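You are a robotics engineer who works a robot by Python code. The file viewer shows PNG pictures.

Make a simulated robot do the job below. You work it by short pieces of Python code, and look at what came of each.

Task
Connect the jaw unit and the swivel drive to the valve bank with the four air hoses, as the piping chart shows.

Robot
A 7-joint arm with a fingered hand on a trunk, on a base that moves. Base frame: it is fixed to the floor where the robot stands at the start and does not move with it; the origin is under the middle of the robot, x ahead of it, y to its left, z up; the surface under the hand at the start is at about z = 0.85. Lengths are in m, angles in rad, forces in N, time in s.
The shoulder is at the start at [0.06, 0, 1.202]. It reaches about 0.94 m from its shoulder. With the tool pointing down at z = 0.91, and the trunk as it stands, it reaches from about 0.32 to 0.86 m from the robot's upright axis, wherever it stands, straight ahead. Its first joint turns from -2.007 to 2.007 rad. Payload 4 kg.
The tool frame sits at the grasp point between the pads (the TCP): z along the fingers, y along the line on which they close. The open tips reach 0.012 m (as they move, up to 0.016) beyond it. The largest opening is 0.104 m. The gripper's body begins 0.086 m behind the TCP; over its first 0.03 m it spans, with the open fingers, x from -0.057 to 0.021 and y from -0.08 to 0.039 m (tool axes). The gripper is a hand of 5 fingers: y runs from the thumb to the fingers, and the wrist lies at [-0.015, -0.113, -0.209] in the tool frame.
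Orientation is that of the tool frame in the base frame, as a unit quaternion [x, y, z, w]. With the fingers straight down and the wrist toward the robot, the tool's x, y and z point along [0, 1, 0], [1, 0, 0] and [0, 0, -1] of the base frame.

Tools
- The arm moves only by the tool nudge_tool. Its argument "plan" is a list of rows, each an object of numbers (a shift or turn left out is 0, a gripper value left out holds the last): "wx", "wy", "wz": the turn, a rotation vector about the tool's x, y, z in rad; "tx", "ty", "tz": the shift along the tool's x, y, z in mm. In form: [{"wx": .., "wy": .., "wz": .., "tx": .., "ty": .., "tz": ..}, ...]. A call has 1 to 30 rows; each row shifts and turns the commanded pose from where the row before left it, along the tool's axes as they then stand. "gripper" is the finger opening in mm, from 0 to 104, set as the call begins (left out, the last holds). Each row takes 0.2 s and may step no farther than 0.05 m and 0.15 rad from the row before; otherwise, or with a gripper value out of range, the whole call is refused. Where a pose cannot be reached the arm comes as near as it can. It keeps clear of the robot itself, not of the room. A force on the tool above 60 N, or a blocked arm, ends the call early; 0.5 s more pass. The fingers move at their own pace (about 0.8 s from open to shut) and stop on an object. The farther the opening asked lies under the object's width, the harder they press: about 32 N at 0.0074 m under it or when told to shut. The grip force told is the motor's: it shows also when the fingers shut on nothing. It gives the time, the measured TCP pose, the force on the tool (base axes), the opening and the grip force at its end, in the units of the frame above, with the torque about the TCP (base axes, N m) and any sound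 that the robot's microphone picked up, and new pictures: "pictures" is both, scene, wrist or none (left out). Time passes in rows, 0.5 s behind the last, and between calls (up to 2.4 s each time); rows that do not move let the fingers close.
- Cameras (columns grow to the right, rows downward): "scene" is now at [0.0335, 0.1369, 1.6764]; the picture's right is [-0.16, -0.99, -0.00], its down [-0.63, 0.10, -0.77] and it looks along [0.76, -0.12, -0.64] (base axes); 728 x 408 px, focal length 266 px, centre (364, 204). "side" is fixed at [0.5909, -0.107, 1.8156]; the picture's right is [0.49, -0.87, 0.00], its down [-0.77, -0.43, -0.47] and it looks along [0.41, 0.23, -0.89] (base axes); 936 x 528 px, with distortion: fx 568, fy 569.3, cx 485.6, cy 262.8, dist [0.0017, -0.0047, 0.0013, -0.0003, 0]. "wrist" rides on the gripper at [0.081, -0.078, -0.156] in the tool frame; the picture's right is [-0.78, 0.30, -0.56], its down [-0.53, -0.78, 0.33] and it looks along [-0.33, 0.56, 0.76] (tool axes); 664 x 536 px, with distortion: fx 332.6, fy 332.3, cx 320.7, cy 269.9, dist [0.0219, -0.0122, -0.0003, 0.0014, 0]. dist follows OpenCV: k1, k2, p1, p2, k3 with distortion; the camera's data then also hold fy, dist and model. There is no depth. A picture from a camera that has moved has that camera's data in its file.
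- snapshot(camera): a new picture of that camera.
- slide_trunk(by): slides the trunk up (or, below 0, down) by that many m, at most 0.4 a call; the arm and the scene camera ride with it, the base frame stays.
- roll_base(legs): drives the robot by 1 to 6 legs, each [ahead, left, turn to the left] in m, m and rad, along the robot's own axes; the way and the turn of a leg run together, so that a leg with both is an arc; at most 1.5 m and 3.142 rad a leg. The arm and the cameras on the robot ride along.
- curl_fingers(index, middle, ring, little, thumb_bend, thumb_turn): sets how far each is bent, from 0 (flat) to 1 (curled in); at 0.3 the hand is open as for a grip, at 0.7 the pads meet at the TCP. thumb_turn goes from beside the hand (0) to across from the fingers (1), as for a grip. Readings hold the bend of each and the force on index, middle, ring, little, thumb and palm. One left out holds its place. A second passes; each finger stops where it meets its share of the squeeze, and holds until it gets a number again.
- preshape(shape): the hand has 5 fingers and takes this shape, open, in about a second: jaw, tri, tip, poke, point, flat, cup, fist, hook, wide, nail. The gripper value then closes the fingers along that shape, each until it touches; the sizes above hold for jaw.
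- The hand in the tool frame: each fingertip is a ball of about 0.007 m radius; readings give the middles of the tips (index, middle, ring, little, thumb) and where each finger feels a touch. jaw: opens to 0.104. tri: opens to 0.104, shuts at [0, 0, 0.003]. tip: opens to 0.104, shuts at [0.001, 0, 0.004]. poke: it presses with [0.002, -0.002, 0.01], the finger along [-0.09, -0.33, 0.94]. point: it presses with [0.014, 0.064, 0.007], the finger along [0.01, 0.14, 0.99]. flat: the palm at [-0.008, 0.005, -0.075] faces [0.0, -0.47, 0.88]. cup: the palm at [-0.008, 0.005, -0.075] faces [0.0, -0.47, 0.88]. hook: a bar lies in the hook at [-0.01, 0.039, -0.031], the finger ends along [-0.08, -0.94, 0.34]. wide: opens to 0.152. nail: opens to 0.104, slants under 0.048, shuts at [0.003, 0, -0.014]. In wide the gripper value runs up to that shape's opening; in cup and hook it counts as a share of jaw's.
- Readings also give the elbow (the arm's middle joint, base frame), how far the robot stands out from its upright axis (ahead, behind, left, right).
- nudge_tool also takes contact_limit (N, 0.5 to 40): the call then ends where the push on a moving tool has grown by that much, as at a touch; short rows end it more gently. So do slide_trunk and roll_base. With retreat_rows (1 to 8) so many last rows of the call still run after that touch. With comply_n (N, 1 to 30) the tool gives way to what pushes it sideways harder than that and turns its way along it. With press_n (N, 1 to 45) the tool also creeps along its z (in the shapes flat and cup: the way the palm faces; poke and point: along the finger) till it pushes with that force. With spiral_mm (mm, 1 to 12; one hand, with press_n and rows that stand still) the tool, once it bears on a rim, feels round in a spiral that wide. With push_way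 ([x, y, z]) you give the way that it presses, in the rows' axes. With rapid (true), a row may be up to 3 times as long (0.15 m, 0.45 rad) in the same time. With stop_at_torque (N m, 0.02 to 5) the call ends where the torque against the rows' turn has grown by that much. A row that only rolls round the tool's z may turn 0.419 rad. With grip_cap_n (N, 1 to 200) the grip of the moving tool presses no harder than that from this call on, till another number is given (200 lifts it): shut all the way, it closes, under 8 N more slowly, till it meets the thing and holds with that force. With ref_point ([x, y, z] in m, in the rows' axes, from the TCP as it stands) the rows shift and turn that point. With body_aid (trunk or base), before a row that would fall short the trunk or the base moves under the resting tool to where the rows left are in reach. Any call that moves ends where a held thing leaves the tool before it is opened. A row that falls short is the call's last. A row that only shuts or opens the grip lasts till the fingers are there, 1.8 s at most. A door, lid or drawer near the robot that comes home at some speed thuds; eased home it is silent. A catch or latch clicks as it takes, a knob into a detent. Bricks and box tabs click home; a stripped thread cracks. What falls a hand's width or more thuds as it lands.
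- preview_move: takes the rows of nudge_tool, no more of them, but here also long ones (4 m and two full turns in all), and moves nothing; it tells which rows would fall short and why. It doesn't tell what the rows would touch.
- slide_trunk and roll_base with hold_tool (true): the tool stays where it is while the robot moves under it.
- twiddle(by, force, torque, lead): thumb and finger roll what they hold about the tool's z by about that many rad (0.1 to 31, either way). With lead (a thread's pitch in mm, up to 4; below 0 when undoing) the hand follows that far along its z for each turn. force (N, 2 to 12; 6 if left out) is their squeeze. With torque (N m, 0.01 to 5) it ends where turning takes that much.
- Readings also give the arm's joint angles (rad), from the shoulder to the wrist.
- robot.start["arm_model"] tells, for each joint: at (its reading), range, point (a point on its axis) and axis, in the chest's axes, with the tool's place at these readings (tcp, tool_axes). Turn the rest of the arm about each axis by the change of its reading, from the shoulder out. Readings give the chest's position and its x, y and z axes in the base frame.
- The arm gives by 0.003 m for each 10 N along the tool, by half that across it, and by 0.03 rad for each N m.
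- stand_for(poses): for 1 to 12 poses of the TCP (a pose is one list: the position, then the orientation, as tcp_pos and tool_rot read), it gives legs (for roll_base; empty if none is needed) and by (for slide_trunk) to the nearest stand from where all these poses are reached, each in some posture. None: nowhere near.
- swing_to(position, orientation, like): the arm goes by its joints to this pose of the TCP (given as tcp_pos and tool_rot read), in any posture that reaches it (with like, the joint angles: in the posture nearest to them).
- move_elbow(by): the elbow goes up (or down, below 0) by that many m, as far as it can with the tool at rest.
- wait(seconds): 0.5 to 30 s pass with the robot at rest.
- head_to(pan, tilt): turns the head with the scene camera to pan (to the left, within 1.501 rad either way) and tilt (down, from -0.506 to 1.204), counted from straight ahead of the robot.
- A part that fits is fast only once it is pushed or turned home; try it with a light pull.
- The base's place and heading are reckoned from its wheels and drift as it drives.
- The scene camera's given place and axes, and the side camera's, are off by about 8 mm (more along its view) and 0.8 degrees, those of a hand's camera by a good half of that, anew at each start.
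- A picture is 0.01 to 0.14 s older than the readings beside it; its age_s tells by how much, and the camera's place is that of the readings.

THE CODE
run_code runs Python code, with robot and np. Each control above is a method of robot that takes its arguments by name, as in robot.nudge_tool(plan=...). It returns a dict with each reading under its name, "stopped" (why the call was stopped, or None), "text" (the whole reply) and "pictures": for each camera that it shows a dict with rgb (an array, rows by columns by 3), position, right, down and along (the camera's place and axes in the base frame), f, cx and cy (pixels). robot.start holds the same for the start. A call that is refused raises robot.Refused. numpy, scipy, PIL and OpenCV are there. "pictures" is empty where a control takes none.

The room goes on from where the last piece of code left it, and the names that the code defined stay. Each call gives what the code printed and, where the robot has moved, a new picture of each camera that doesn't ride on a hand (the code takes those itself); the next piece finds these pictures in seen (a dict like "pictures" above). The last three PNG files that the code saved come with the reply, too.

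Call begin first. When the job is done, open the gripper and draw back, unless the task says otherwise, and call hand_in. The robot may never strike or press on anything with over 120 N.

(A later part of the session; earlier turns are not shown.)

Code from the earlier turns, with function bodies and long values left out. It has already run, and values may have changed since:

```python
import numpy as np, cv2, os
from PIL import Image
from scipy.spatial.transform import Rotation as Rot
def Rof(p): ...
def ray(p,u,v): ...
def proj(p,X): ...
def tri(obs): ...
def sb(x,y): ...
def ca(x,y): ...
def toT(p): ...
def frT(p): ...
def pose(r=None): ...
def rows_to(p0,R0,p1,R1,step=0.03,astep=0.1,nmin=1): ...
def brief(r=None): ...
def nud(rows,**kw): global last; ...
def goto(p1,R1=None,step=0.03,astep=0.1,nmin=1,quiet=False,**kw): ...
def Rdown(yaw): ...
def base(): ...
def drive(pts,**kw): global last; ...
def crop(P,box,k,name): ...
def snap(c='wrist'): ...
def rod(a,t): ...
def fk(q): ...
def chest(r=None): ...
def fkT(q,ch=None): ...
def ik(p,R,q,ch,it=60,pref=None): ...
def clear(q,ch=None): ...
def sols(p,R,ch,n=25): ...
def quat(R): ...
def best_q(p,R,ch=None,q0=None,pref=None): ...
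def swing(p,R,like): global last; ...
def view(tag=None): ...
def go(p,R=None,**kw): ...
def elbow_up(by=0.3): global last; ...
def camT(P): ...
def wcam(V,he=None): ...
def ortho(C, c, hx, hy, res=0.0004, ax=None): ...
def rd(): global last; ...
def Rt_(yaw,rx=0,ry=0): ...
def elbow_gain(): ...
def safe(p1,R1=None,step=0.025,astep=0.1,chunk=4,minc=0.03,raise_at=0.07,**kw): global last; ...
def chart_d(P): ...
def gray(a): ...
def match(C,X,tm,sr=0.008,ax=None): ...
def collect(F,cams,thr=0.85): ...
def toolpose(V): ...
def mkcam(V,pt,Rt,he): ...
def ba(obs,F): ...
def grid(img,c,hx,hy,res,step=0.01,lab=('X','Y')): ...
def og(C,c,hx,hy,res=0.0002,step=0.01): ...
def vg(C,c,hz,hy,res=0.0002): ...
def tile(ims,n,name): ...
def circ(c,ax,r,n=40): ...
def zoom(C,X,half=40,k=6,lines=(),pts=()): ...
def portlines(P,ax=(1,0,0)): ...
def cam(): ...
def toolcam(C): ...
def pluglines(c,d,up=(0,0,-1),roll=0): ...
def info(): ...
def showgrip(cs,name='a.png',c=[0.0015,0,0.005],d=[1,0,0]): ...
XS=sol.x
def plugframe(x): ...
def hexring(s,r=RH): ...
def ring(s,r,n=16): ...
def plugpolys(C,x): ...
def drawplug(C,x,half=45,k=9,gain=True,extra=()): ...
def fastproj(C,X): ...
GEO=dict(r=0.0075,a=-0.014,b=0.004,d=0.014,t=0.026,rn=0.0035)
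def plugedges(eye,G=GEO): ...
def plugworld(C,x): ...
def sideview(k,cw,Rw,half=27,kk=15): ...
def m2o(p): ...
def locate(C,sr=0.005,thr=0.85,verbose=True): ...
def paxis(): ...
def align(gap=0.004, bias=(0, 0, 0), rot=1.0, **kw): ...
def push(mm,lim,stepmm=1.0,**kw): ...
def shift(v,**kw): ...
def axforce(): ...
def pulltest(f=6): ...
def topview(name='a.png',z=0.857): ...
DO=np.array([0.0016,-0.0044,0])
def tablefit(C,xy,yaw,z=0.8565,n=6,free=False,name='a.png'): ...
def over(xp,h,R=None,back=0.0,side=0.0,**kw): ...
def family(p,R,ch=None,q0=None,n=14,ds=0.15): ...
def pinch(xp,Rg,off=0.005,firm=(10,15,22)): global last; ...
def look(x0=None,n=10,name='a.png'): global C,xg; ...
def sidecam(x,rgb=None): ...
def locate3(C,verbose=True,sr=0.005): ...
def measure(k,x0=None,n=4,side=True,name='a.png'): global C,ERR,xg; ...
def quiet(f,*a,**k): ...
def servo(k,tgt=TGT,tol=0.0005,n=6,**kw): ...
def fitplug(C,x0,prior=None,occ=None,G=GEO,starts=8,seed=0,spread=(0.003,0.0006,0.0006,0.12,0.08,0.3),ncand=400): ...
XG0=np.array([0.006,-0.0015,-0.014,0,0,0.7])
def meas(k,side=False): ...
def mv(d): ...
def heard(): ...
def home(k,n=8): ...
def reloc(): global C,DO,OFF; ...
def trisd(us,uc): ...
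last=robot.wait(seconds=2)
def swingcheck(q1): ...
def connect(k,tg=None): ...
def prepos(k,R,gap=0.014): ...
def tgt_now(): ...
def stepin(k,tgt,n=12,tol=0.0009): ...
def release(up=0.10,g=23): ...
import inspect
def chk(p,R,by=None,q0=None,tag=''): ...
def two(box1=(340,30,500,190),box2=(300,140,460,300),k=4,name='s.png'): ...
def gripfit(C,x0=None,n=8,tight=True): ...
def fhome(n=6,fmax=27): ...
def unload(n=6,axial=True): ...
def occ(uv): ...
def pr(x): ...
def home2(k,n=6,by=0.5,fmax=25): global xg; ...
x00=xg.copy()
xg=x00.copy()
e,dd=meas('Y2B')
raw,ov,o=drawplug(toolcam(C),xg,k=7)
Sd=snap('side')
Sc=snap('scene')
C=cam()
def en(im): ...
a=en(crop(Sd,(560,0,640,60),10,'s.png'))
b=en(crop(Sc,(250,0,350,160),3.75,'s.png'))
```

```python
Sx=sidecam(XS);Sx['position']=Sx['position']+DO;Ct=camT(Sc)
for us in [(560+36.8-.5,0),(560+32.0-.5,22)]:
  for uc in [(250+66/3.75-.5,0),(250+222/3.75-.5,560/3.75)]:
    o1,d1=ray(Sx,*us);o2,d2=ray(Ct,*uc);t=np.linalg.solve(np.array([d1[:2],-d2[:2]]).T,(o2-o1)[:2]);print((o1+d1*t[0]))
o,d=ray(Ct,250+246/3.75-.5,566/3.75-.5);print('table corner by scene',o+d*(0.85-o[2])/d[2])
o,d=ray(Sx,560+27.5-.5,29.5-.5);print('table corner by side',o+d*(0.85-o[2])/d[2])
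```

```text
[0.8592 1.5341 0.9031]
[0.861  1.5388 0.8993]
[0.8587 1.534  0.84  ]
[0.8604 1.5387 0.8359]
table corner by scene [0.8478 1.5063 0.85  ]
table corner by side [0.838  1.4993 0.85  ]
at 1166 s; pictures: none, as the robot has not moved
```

```python
Rp=Rt_(82,0,6);print(Rp[:,0],Rp[:,2],Rp@[0.09,-0.09,-0.18],Rdown(82)@[0.09,-0.09,-0.18])
q=chk([0.451,1.403,0.843],Rp,q0=[-0.65,1.6,0.23,1.62,0.92,-0.88,-0.12])
ok=safe([0.50,1.30,1.04],Rt_(60,0,3),chunk=3,minc=0.045)
if ok: ok=safe([0.45,1.375,0.95],Rp,chunk=3,minc=0.045,contact_limit=6)
C=cam();Image.fromarray(og(C,[0.452,1.405,0.857],0.04,0.05)).save('o.png')
xp=tablefit(C,(0.452,1.408),77)
```

```text
[0.1384 0.9848 0.1045] [ 0.0145  0.1035 -0.9945] [-0.0793  0.0825  0.1884] [-0.0766  0.1016  0.18  ]
 [0.451 1.403 0.843] e 0.0001 q [-0.84  1.59  0.01  1.59  0.8  -0.68  0.22] clear (0.157, 0.049) elb [0.34 1.39 1.4 ] wr [0.33 1.38 1.05]
t 1168.7 p [0.4988 1.2989 1.039 ] x [0.495 0.867 0.052] z [ 0.023  0.047 -0.999] F [-0.  -0.7 -0.2] w 0.0232 g 0.0 stop None
   q [-0.785, 1.011, -0.171, 2.0, 1.262, -0.459, -0.052] elb [0.318 1.337 1.59 ] ff [0.0, 0.0, 0.0, 0.0, 0.1, 0.0]
   ! joints allow a turn about the tool's z of: [5.061, -6.283]
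   clear [(0.132, 0.151), (0.119, 0.121)]
t 1175.0 p [0.4484 1.3751 0.9484] x [0.14  0.985 0.103] z [ 0.013  0.102 -0.995] F [ 0.8 -0.4 -0.2] w 0.0232 g 0.0 stop None
   q [-0.789, 1.283, 0.002, 1.915, 0.735, -0.695, 0.234] elb [0.347 1.366 1.501] ff [0.0, 0.1, 0.1, 0.0, 0.1, 0.0]
   ! joints allow a turn about the tool's z of: [5.236, -6.283]
   clear [(0.119, 0.097), (0.128, 0.076)]
  tablefit [-125, -125, -125, -125, -125, -125, -124] [0.4529 1.4094 0.8566] [76.6 -0.5 -0.2]
at 1175 s; pictures: scene, side, o.png, a.png
```

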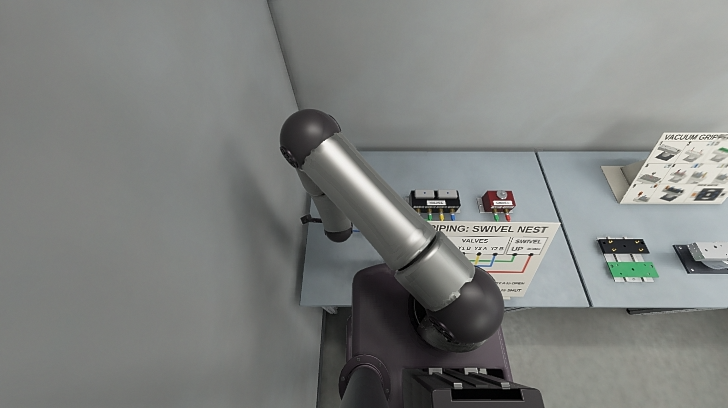

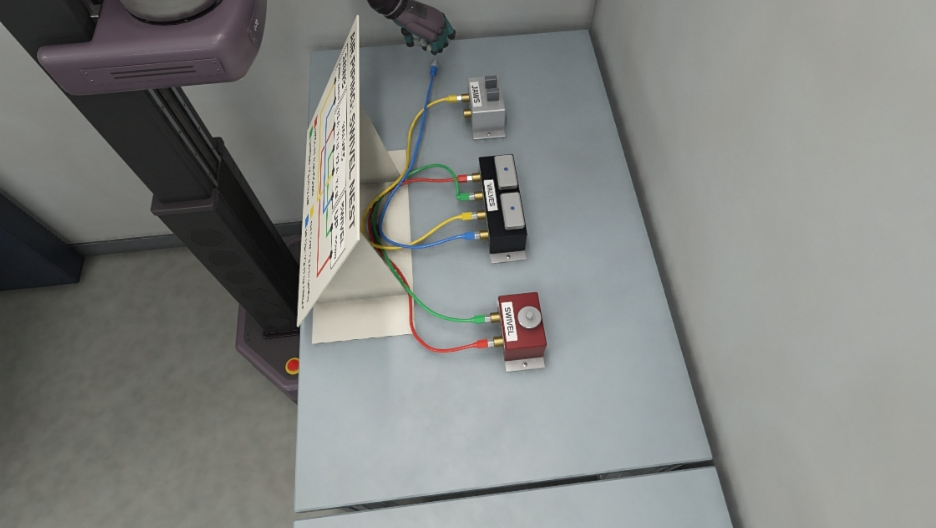

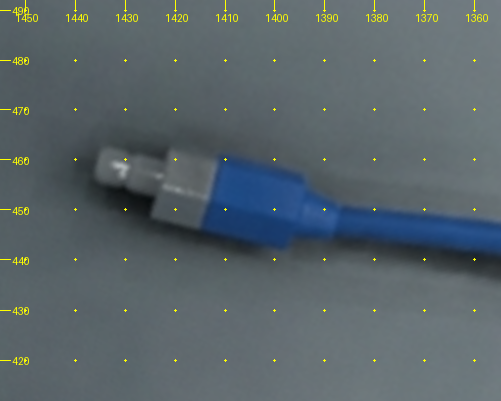

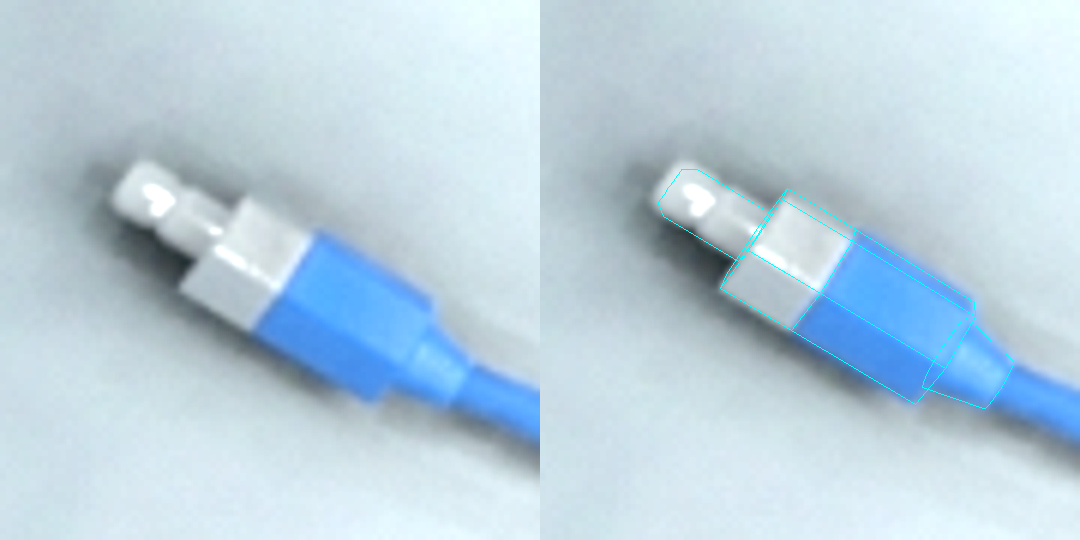

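```python
Rg=Rt_(80,0,6.5)
goto(xp[:3]-Rg@[0.006,0,-0.0135]+[0,0,0.02],Rg,step=0.012,gripper=26,contact_limit=4)
print(clear(last['joint angles']));rd();print(toT(last['mean force']))
C=cam();xp2=tablefit(C,xp[:2],np.degrees(xp[3]),name='t.png');crop(snap('scene'),(270,180,390,270),8,'c.png')
```

```text
t 1180.0 p [0.4556 1.4041 0.8617] x [0.164 0.981 0.109] z [ 0.019  0.107 -0.994] F [ 0.7 -0.2  0.7] w 0.0246 g 0.1 stop None
   q [-0.834, 1.534, 0.012, 1.634, 0.831, -0.684, 0.204] elb [0.344 1.382 1.42 ] ff [0.0, 0.0, 0.1, 0.1, 0.0, 0.1]
   ! joints allow a turn about the tool's z of: [5.236, -6.283]
(0.157, 0.049)
[0.1529 0.0743 0.04  ]
  tablefit [-139, -139, -139, -139, -139, -139, -139] [0.4522 1.4107 0.8568] [76.2 -1.1  1.4]
at 1181 s; pictures: scene, side, t.png, c.png
```

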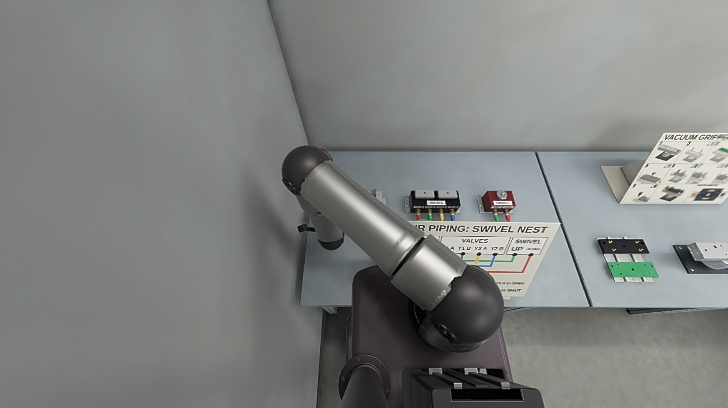

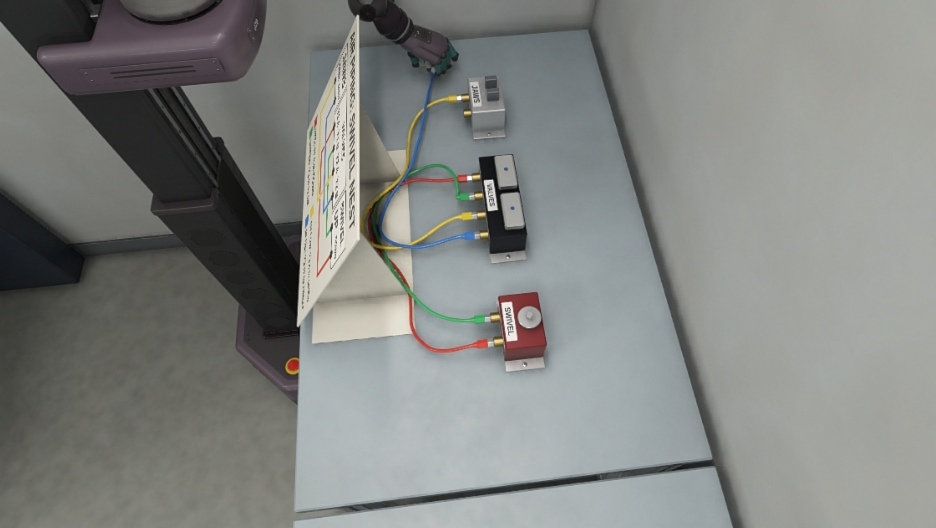

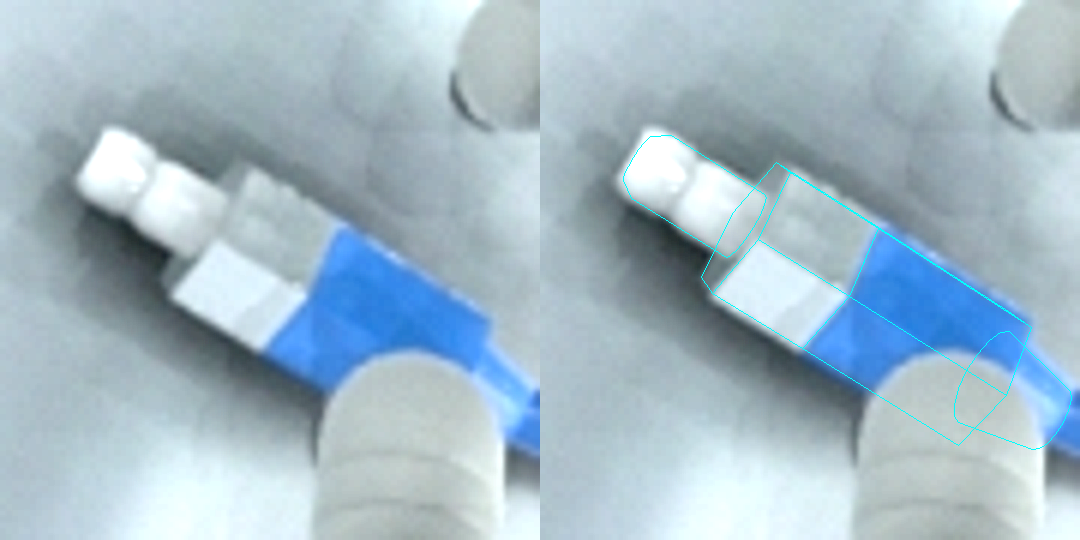

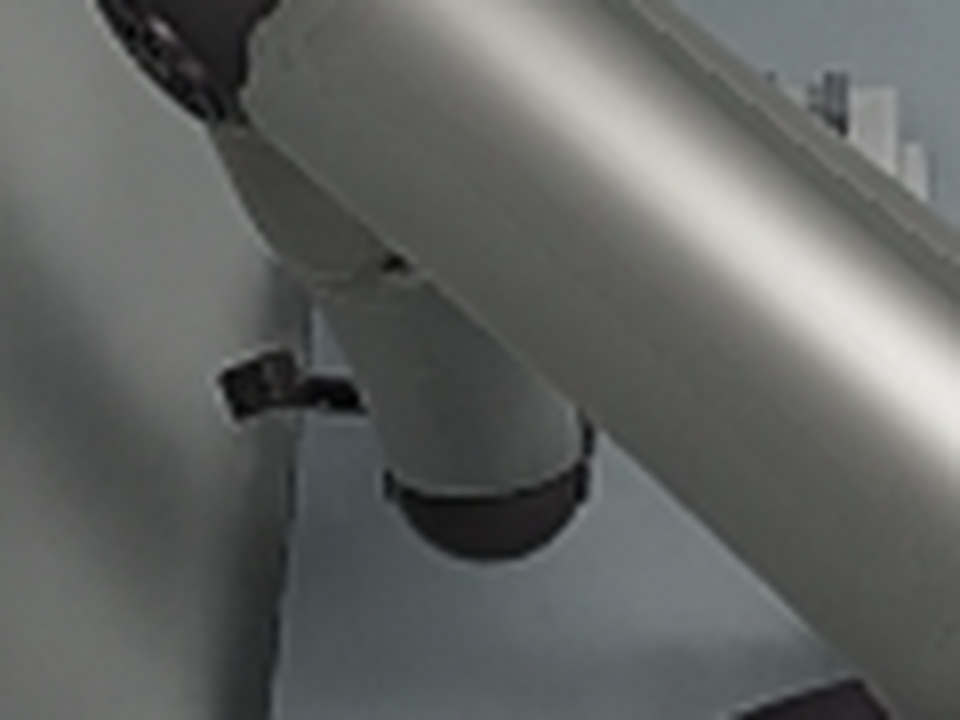

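```python
xp=xp2;ok=pinch(xp,Rg,off=0.006);print(ok)
look(XG0)
```

```text
t 1183.8 p [0.4537 1.4083 0.8437] x [0.172 0.979 0.109] z [ 0.019  0.107 -0.994] F [0.4 1.3 2.4] w 0.0261 g 0.0 stop None
   q [-0.841, 1.588, 0.016, 1.573, 0.857, -0.681, 0.192] elb [0.344 1.388 1.399] ff [0.6, 0.0, 0.0, 0.0, 1.4, 0.0]
   ! mean force: [-0.05, -0.02, 1.36]
   ! touch: [[0.0019, 0.0193, -0.0071], -, -, -, [-0.0025, -0.0233, -0.0083]]
   ! joints allow a turn about the tool's z of: [5.236, -3.316]
   tips [[0.0024, 0.0203, -0.0144], [-0.0092, -0.0042, -0.0468], [0.0013, -0.021, -0.0145]] touch [[0.0019, 0.0193, -0.0071], None, None, None, [-0.0025, -0.0233, -0.0083]]
t 1185.5 p [0.4535 1.4078 0.8434] x [0.172 0.979 0.109] z [ 0.019  0.107 -0.994] F [-0.5 -0.2  2.3] w 0.0119 g 4.5 stop None
   q [-0.841, 1.59, 0.016, 1.573, 0.855, -0.681, 0.192] elb [0.341 1.388 1.398] ff [6.0, 0.0, 0.0, 0.0, 6.1, 0.0]
   ! mean force: [-0.03, 0.16, 2.57]
   ! touch: [[0.0036, 0.0085, -0.0128], -, -, -, [0.0019, -0.0093, -0.0134]]
   ! joints allow a turn about the tool's z of: [5.236, -3.316]
   tips [[0.004, 0.0116, -0.0144], [-0.0087, -0.0038, -0.0542], [0.0025, -0.0135, -0.0152]] touch [[0.0036, 0.0085, -0.0128], None, None, None, [0.0019, -0.0093, -0.0134]]
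t 1190.0 p [0.4514 1.4051 0.856 ] x [0.172 0.979 0.107] z [ 0.018  0.105 -0.994] F [ 1.  -0.2 -1.1] w 0.008 g 21.8 stop None
   q [-0.84, 1.548, 0.017, 1.618, 0.85, -0.686, 0.197] elb [0.346 1.387 1.412] ff [19.1, 0.0, 0.0, 0.1, 18.9, 0.1]
   ! mean force: [-0.02, -0.32, -0.29]
   ! touch: [[0.0033, 0.0064, -0.0133], -, -, -, [0.0019, -0.0088, -0.0138]]
   ! joints allow a turn about the tool's z of: [5.236, -3.665]
   tips [[0.0029, 0.0103, -0.0144], [-0.0091, -0.002, -0.0588], [0.0019, -0.0134, -0.0143]] touch [[0.0033, 0.0064, -0.0133], None, None, None, [0.0019, -0.0088, -0.0138]]
True
  fit -141.2 [  6.3  -2.1 -13.9] [-1.4 -6.4 45.9] tip [ 32.2  -2.7 -11. ]
  fit -141.2 [  6.3  -2.1 -13.8] [-1.4 -6.4 45.7] tip [ 32.1  -2.7 -10.9]
  fit -141.2 [  6.3  -2.1 -13.9] [-1.4 -6.4 45.9] tip [ 32.2  -2.7 -11. ]
at 1191 s; pictures: scene, side, a.png
```

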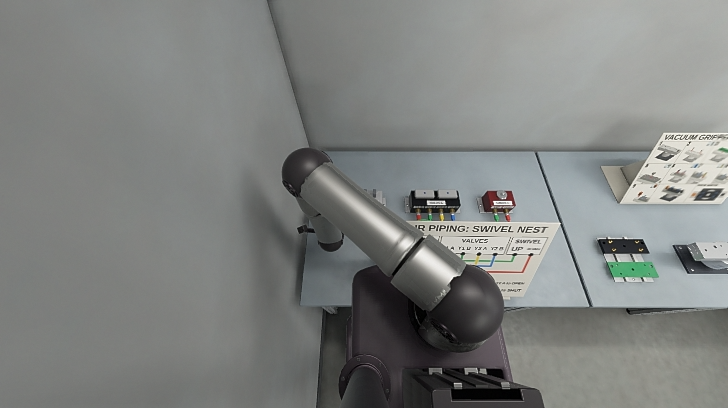

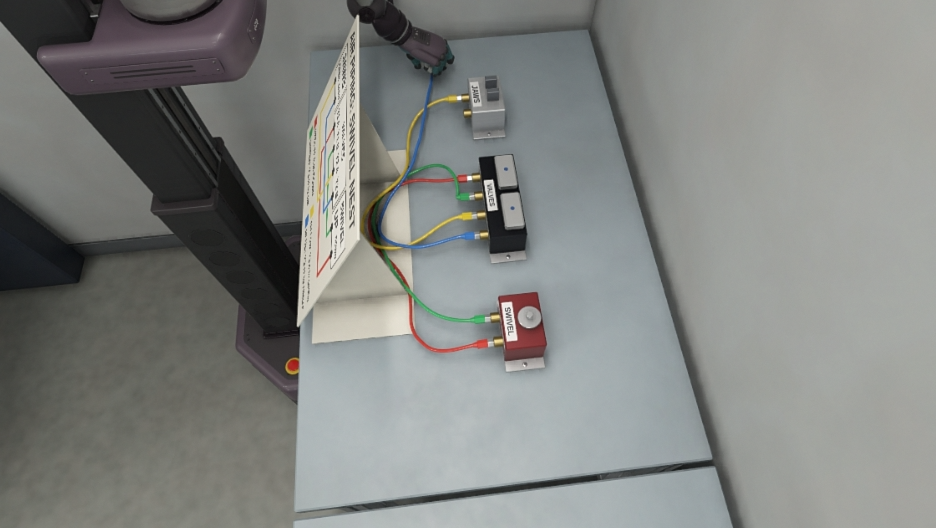

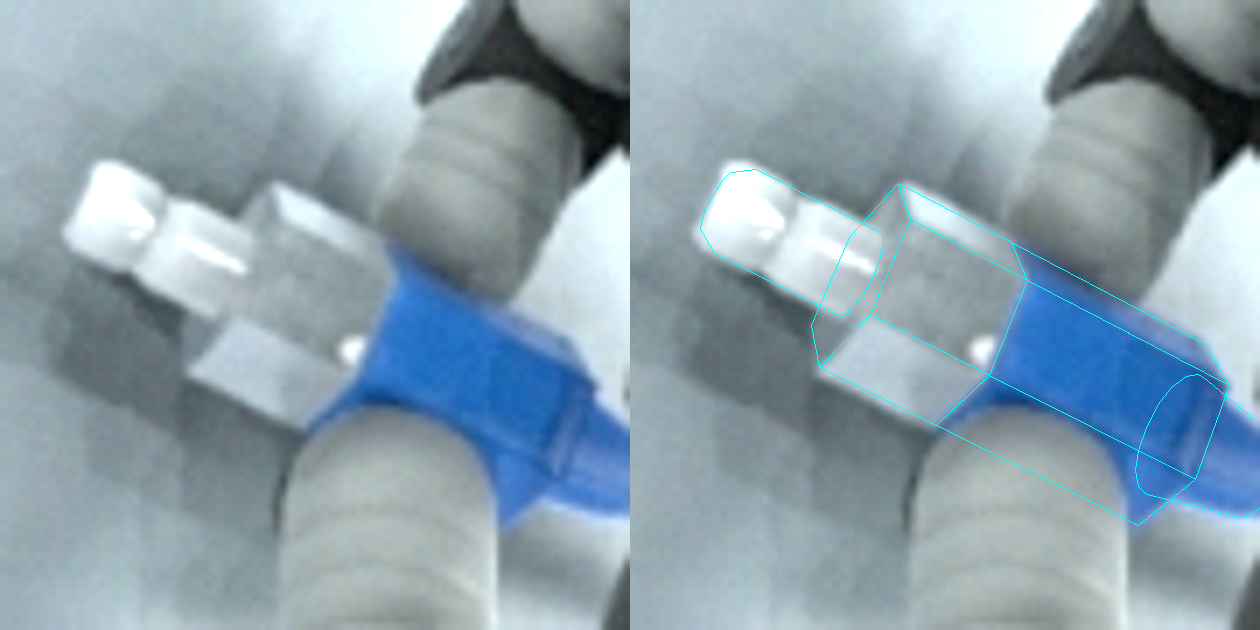

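```python
for p,R in [([0.43,1.385,0.905],Rt_(80,0,6)),([0.33,1.35,0.91],Rt_(78,0,6)),([0.29,1.32,0.90],Rt_(55,3,6)),([0.34,1.275,0.905],Rt_(25,8,6)),([0.42,1.24,0.91],Rt_(2,16,6))]:
    ok=safe(p,R,step=0.012,chunk=3,minc=0.042)
    if not ok or last['gripper_width']<0.004:break
look(xg);topview('top.png')
```

```text
t 1192.8 p [0.4307 1.3856 0.9057] x [0.18  0.978 0.108] z [ 0.02   0.107 -0.994] F [-0.1 -0.4 -1.2] w 0.008 g 22.0 stop None
   q [-0.829, 1.417, 0.033, 1.819, 0.81, -0.744, 0.255] elb [0.341 1.383 1.461] ff [19.2, 0.1, 0.0, 0.0, 19.1, 0.0]
   ! touch: [[0.0027, 0.0062, -0.0135], -, -, -, [0.0021, -0.0086, -0.0148]]
   ! joints allow a turn about the tool's z of: [5.061, -6.283]
   clear [(0.15, 0.057), (0.14, 0.066)]
t 1196.6 p [0.3282 1.3498 0.9083] x [0.2   0.974 0.106] z [ 0.022  0.104 -0.994] F [-0.1  0.3 -0.8] w 0.0069 g 22.4 stop None
   q [-0.916, 1.477, 0.143, 2.023, 0.824, -0.988, 0.442] elb [0.321 1.405 1.44 ] ff [19.4, 0.0, 0.1, 0.0, 19.3, 0.0]
   ! touch: [[0.0038, 0.0064, -0.0154], -, -, -, [0.0033, -0.0078, -0.0138]]
   ! joints allow a turn about the tool's z of: [5.236, -2.793]
   clear [(0.128, 0.077), (0.119, 0.087), (0.109, 0.093)]
t 1198.7 p [0.2904 1.3199 0.9012] x [0.569 0.816 0.098] z [ 0.013  0.111 -0.994] F [0.3 0.6 0.3] w 0.0064 g 21.1 stop None
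   q [-0.873, 1.51, 0.26, 2.021, 1.112, -0.977, 0.569] elb [0.334 1.398 1.426] ff [19.5, 0.1, 0.0, 0.0, 19.5, 0.1]
   ! touch: [[0.0036, 0.0064, -0.0141], -, -, -, [0.0024, -0.0082, -0.014]]
   ! joints allow a turn about the tool's z of: [4.363, -0.175]
   clear [(0.105, 0.095), (0.094, 0.102)]
t 1201.0 p [0.3411 1.2739 0.9044] x [0.901 0.42  0.107] z [ 0.038  0.169 -0.985] F [-0.4  1.  -0.1] w 0.0064 g 22.3 stop None
   q [-0.595, 1.442, 0.248, 1.986, 1.281, -0.806, 0.614] elb [0.396 1.322 1.452] ff [19.5, 0.0, 0.0, 0.1, 19.6, 0.1]
   ! touch: [[0.0036, 0.006, -0.0153], -, -, -, [0.003, -0.0085, -0.0137]]
   ! joints allow a turn about the tool's z of: [4.014, -1.745]
   clear [(0.083, 0.137), (0.076, 0.174)]
t 1204.3 p [0.4189 1.2391 0.9106] x [0.994 0.035 0.105] z [ 0.091  0.277 -0.957] F [ 0.6 -0.8 -1.1] w 0.0064 g 21.9 stop None
   q [-0.311, 1.356, 0.218, 1.888, 1.457, -0.599, 0.482] elb [0.431 1.231 1.481] ff [19.6, 0.1, 0.0, 0.0, 19.8, 0.1]
   ! touch: [[0.004, 0.0066, -0.0137], -, -, -, [0.0035, -0.0077, -0.0142]]
   ! joints allow a turn about the tool's z of: [3.84, -2.793]
   clear [(0.078, 0.196), (0.071, 0.21), (0.066, 0.225)]
  fit -100.6 [  6.2  -1.8 -13.1] [-2.5 -5.6 48.9] tip [ 32.   -2.9 -10.5]
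  fit -99.5 [  6.2  -1.8 -13.2] [-2.3 -5.6 49. ] tip [ 32.1  -2.9 -10.6]
  fit -99.4 [  6.1  -2.1 -13. ] [-2.1 -5.9 53.6] tip [ 31.9  -3.  -10.3]
at 1205 s; pictures: scene, side, a.png, top.png
```

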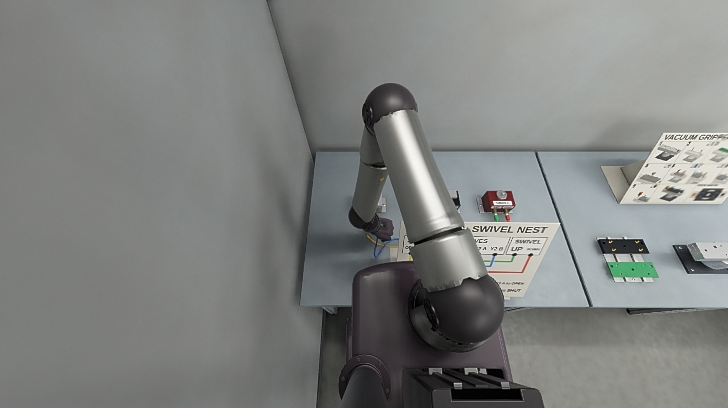

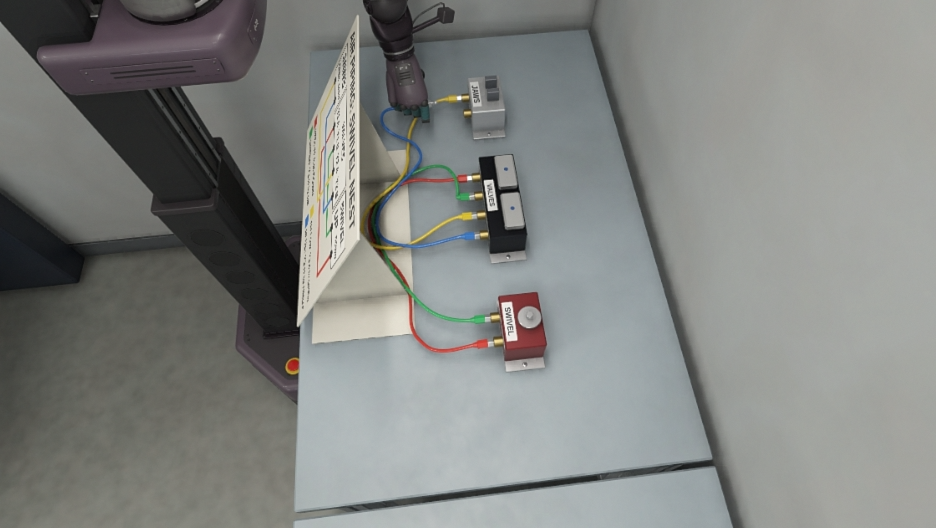

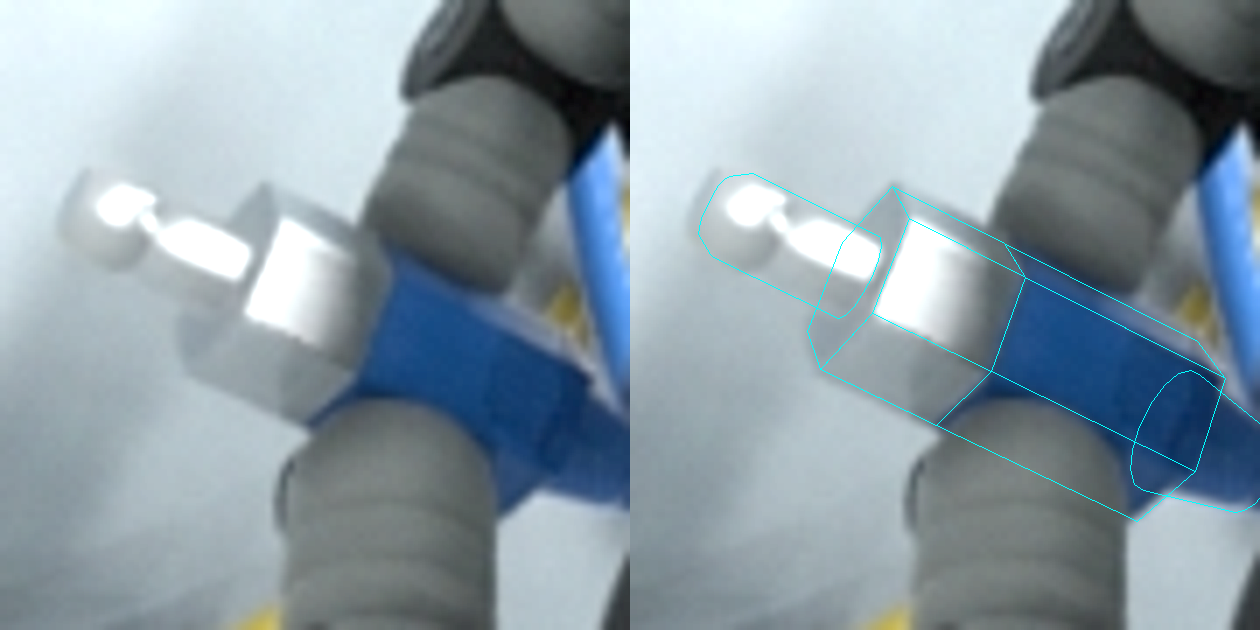

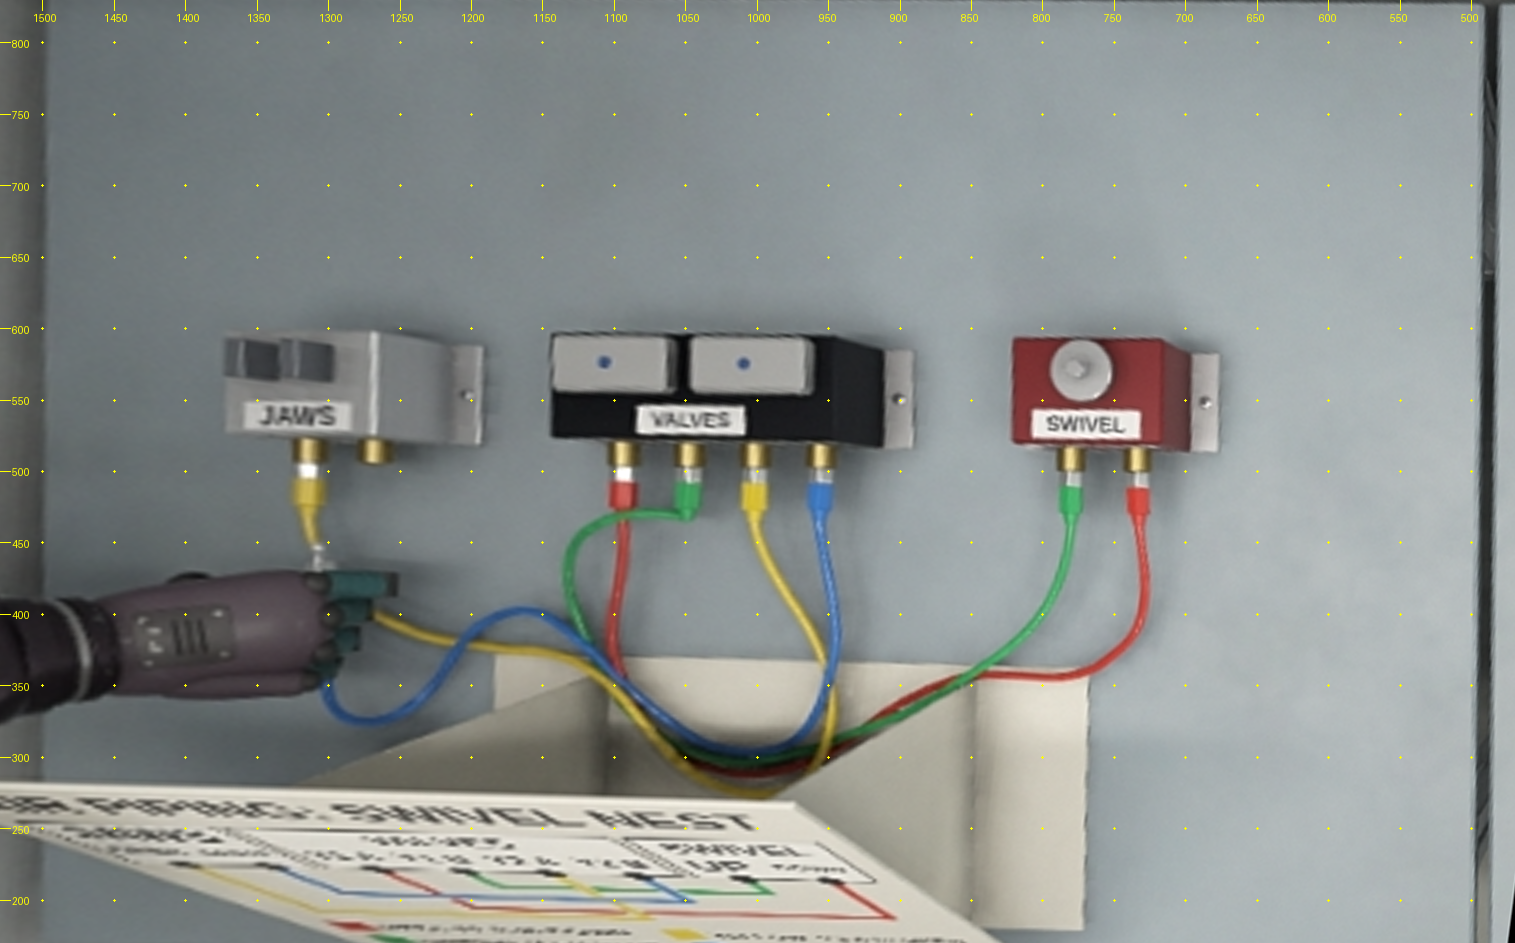

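```python
R=Rt_(0,18,5.5);pp=prepos('SHUT',R);print(pp)
goto(pp+[-0.003,-0.002,0.02],R,step=0.008,contact_limit=5)
if not last['stopped']: goto(pp,R,step=0.006,contact_limit=5)
print(clear(last['joint angles']))
measure('SHUT');Image.fromarray(C['rgb']).save('w.png')
```

```text
[0.4591 1.2379 0.8711]
t 1207.0 p [0.4568 1.2371 0.8916] x [0.995 0.005 0.101] z [ 0.095  0.308 -0.947] F [-0.3 -0.3  0.1] w 0.007 g 22.2 stop None
   q [-0.246, 1.4, 0.215, 1.765, 1.532, -0.56, 0.332] elb [0.441 1.21  1.465] ff [18.9, 0.1, 0.0, 0.1, 18.9, 0.0]
   ! touch: [[0.0035, 0.0063, -0.014], -, -, -, [0.0039, -0.0085, -0.0142]]
   ! joints allow a turn about the tool's z of: [3.491, -3.316]
t 1208.4 p [0.4584 1.2383 0.8699] x [ 0.996 -0.005  0.089] z [ 0.086  0.311 -0.947] F [ 1.   0.  -0.6] w 0.0071 g 22.0 stop None
   q [-0.239, 1.459, 0.216, 1.702, 1.546, -0.553, 0.305] elb [0.446 1.213 1.444] ff [19.7, 0.1, 0.1, 0.1, 19.8, 0.1]
   ! touch: [[0.0038, 0.0058, -0.0144], -, -, -, [0.0039, -0.008, -0.0141]]
   ! joints allow a turn about the tool's z of: [2.967, -2.967]
(0.081, 0.234)
  fit -114.1 [  7.   -1.5 -13.2] [ 3.5 -4.8 43.9] tip [ 32.9   0.1 -11.1]
  fit -114.1 [  7.1  -1.5 -13.3] [ 3.5 -4.7 43.9] tip [ 32.9   0.1 -11.1]
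  fit -114.1 [  7.1  -1.5 -13.3] [ 3.4 -4.6 43.9] tip [ 33.    0.  -11.2]
  locate3 [ 1.1  1.1 -0.4] sd [0.1 0.1 0.2] n 45 2 edge 0.42 rms 1.08
  tip-port mm [-15.3  -3.5  -1.3] yaw,pitch deg [-1.6 -0.6]
at 1209 s; pictures: scene, side, a.png, w.png
```

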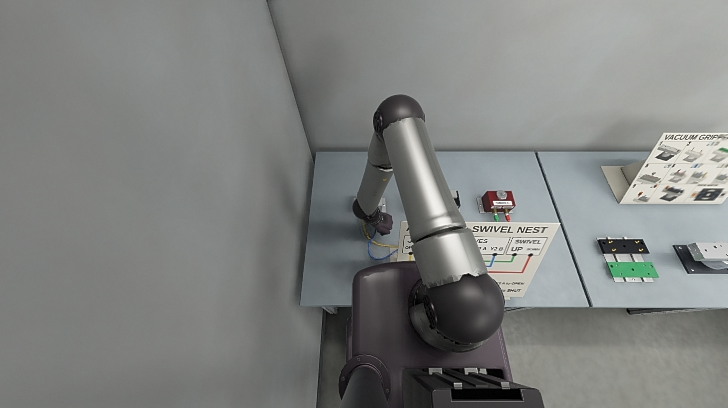

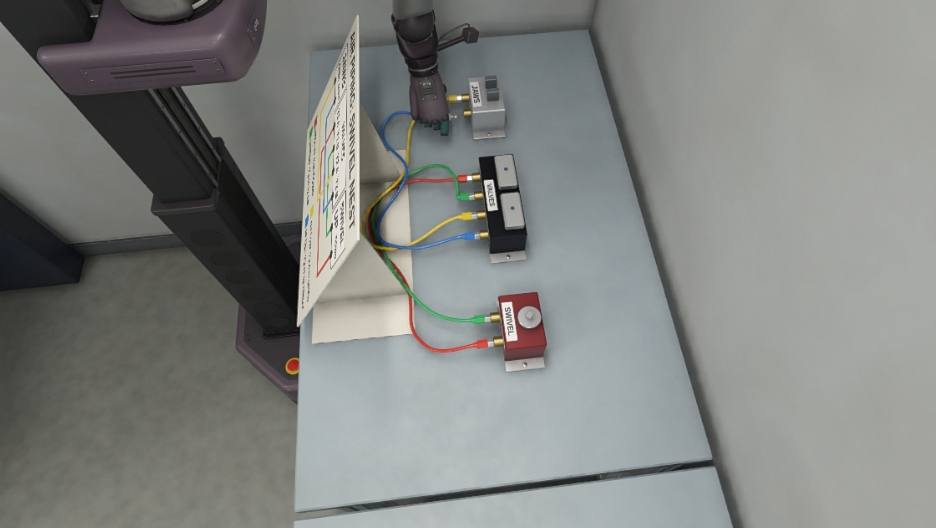

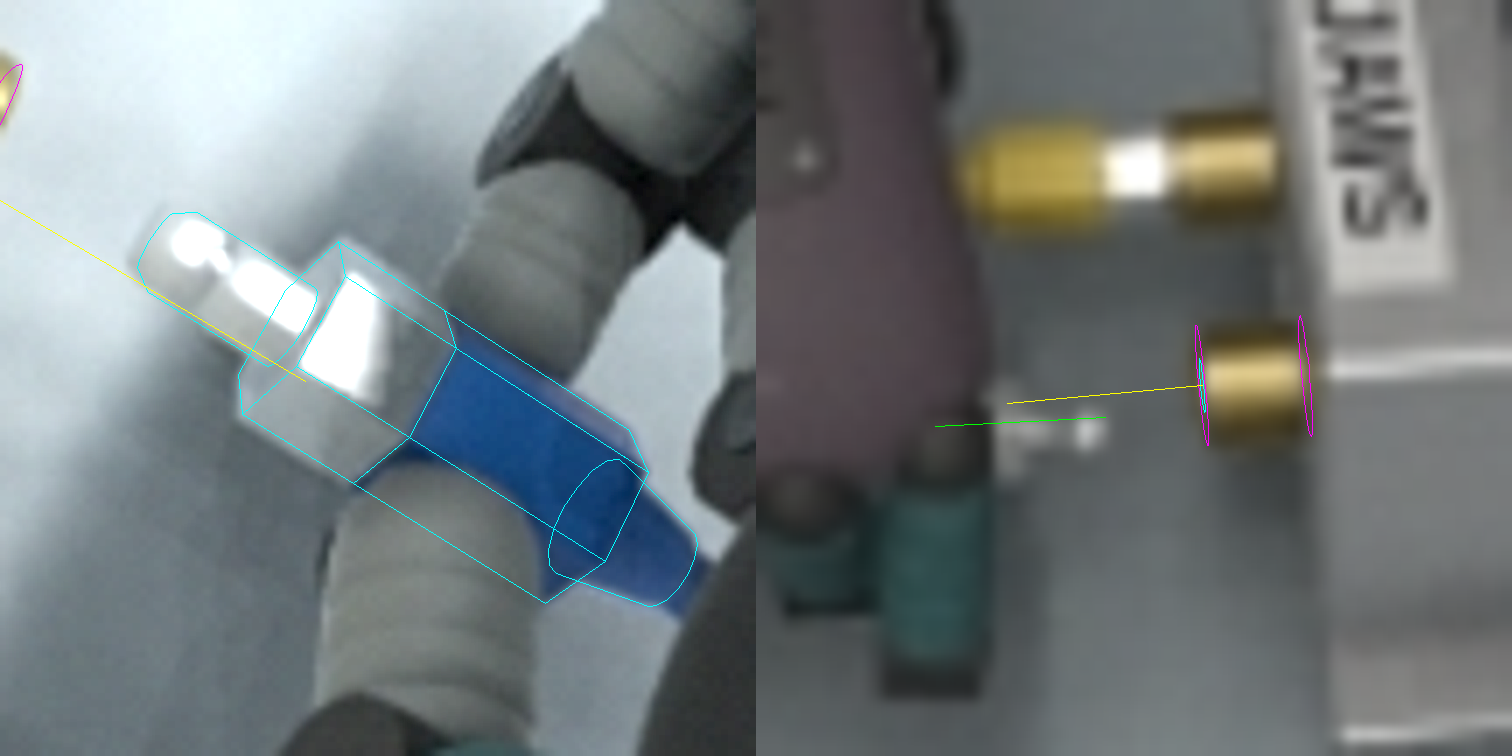

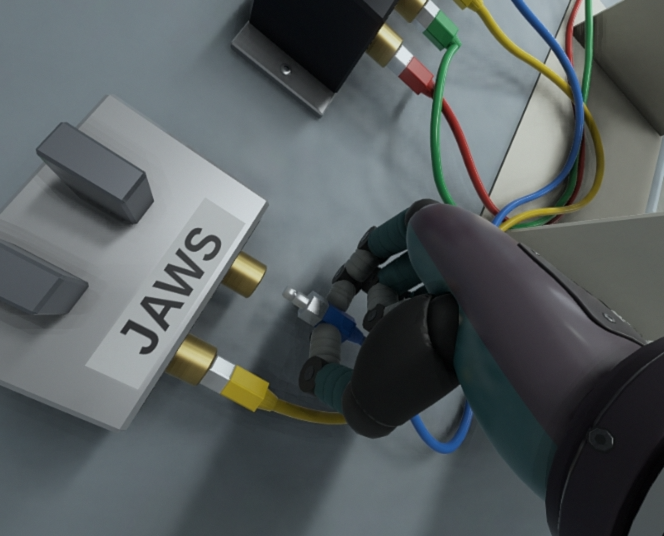

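```python
tg=(0.0007,0.0017)
align(0.005,bias=(0,tg[0],tg[1]))
r=stepin('SHUT',tg,n=16);print(r)
if r:
    x00=xg.copy();push(6,5);xg=x00;meas('SHUT')
raw,ov,o=drawplug(toolcam(C),xg,k=7);tile([raw,ov],2,'a.png')
```

```text
t 1209.9 p [0.4685 1.2417 0.8735] x [0.995 0.02  0.1  ] z [ 0.089  0.311 -0.946] F [-0.1 -0.3  0. ] w 0.0071 g 22.4 stop None
   q [-0.241, 1.452, 0.216, 1.684, 1.55, -0.559, 0.276] elb [0.444 1.211 1.449] ff [20.4, 0.0, 0.1, 0.0, 20.4, 0.1]
   ! touch: [[0.0041, 0.0066, -0.0132], -, -, -, [0.0031, -0.0081, -0.0152]]
   ! joints allow a turn about the tool's z of: [2.967, -3.316]
  m [-3.9  3.   4.6] [3.5 2.4] F [-0.   0.1  0.3] tcp [0.4692 1.2419 0.8742] g [  7.4  -2.4 -14.6] [-1. -4. 43.] -114.4  [1.  0.8 1. ] sd 
  m [-3.   2.4  4. ] [5.5 3.5] F [ 0.1  0.6 -0.6] tcp [0.4706 1.2405 0.8727] g [  7.2  -2.6 -14.8] [-3. -3. 43.] -124.2  [1.2 1.1 0.8] sd 
  m [-3.4  0.4  1.7] [5.2 2.1] F [ 0.4  0.1 -0. ] tcp [0.4705 1.239  0.8713] g [  6.7  -2.3 -14.3] [-2. -5. 43.] -124.7  [1.2 1.3 0.5] sd 
  m [1.  0.7 2.2] [4.2 4.3] F [-0.6 -0.7  0.4] tcp [0.4742 1.24   0.87  ] g [  6.5  -2.1 -14.5] [-2. -2. 43.] -111.4  [ 0.2  1.3 -0.2] 
True
t 1217.6 p [0.4771 1.239  0.8697] x [0.995 0.017 0.102] z [ 0.091  0.312 -0.946] F [-2.2 -0.7 -0.6] w 0.007 g 22.2 stop stopped in row 6: the force on the tool changed by as much as was asked; the commanded pose now lies on the row's line, as far along as the tool got
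   q [-0.225, 1.463, 0.216, 1.656, 1.566, -0.559, 0.237] elb [0.447 1.205 1.443] ff [20.7, 0.0, 0.1, 0.0, 20.0, 0.0]
   ! touch: [[0.0036, 0.006, -0.014], -, -, -, [0.0013, -0.0075, -0.015]]
   ! joints allow a turn about the tool's z of: [2.793, -3.491]
   ! stopped in row 6: the force on the tool changed by as much as was asked; the commanded pose now lies on the row's line, as far along as the tool got
  m [2.8 0.4 1.8] [5.9 5. ] F [-2.7 -1.2  0.1] tcp [0.4769 1.2388 0.8706] g [  5.8  -2.  -14. ] [-4. -2. 43.] -106.2  [0.4 1.1 0.5] sd
at 1219 s; pictures: scene, side, a.png
```

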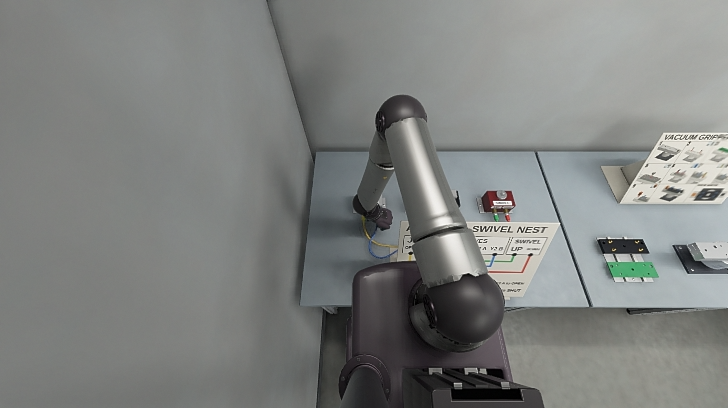

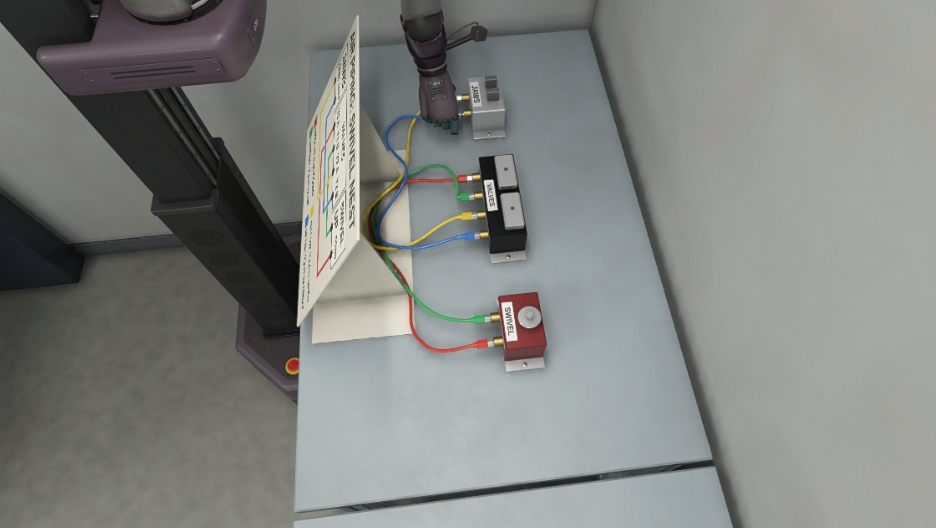

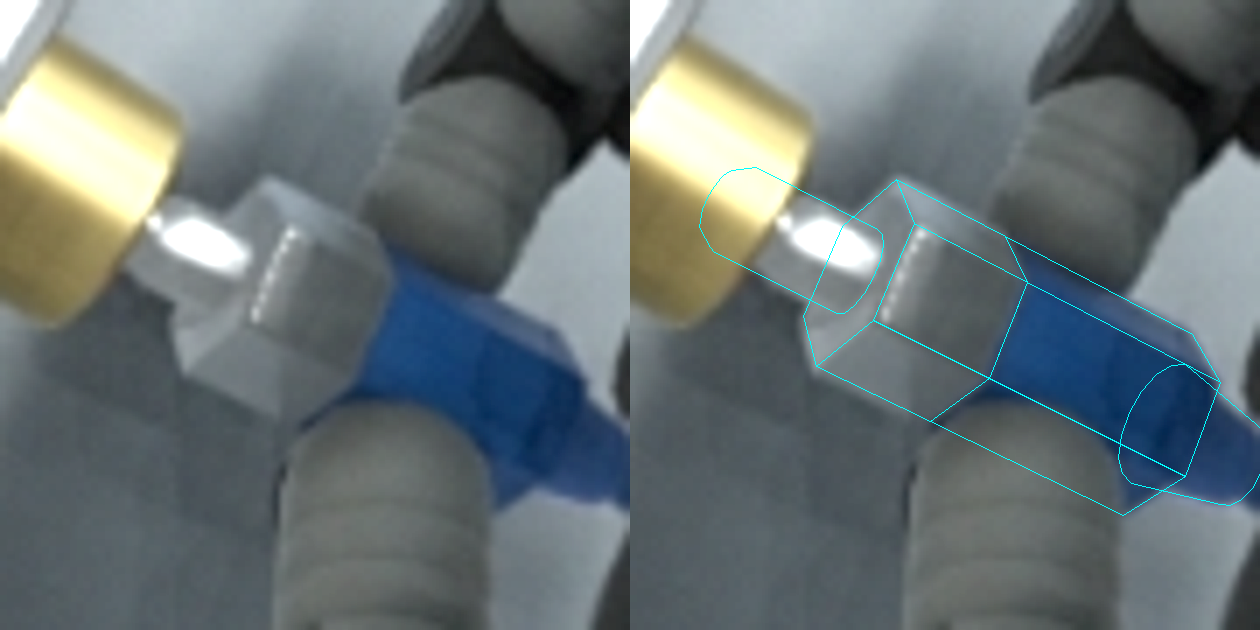

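```python
def square(frac=0.85,back=0.0007):
    pt,Rt=C['tool'];c,R=plugframe(xg);d=Rt@R[:,0];ax=paxis();tl=c+R[:,0]*(GEO['t']-0.002)
    R1=Rot.from_rotvec(np.cross(d,ax)*frac).as_matrix()@Rt
    p1=pt+Rt@tl-R1@tl-back*ax
    nud(rows_to(pt,Rt,p1,R1,0.002,0.02),contact_limit=5);brief()
square();e,dd=meas('SHUT')
raw,ov,o=drawplug(toolcam(C),xg,k=7);tile([raw,ov],2,'a.png')
```

```text
t 1220.3 p [0.4764 1.2408 0.8729] x [ 0.998 -0.063  0.026] z [ 0.044  0.305 -0.951] F [-0.7 -1.3 -0.2] w 0.0065 g 22.0 stop None
   q [-0.157, 1.471, 0.297, 1.607, 1.756, -0.637, 0.051] elb [0.448 1.178 1.444] ff [21.0, 0.0, 0.1, 0.0, 19.9, 0.0]
   ! touch: [[0.0032, 0.0069, -0.015], -, -, -, [0.0015, -0.008, -0.0142]]
   ! joints allow a turn about the tool's z of: [2.793, -4.538]
  m [2.7 0.6 1.7] [ 0.6 -0.1] F [-0.1 -0.7 -0. ] tcp [0.4766 1.2412 0.873 ] g [  6.2  -2.  -13.9] [-3. -3. 41.] -109.3  [1.7 0.8 0.2] sd
at 1221 s; pictures: scene, side, a.png
```

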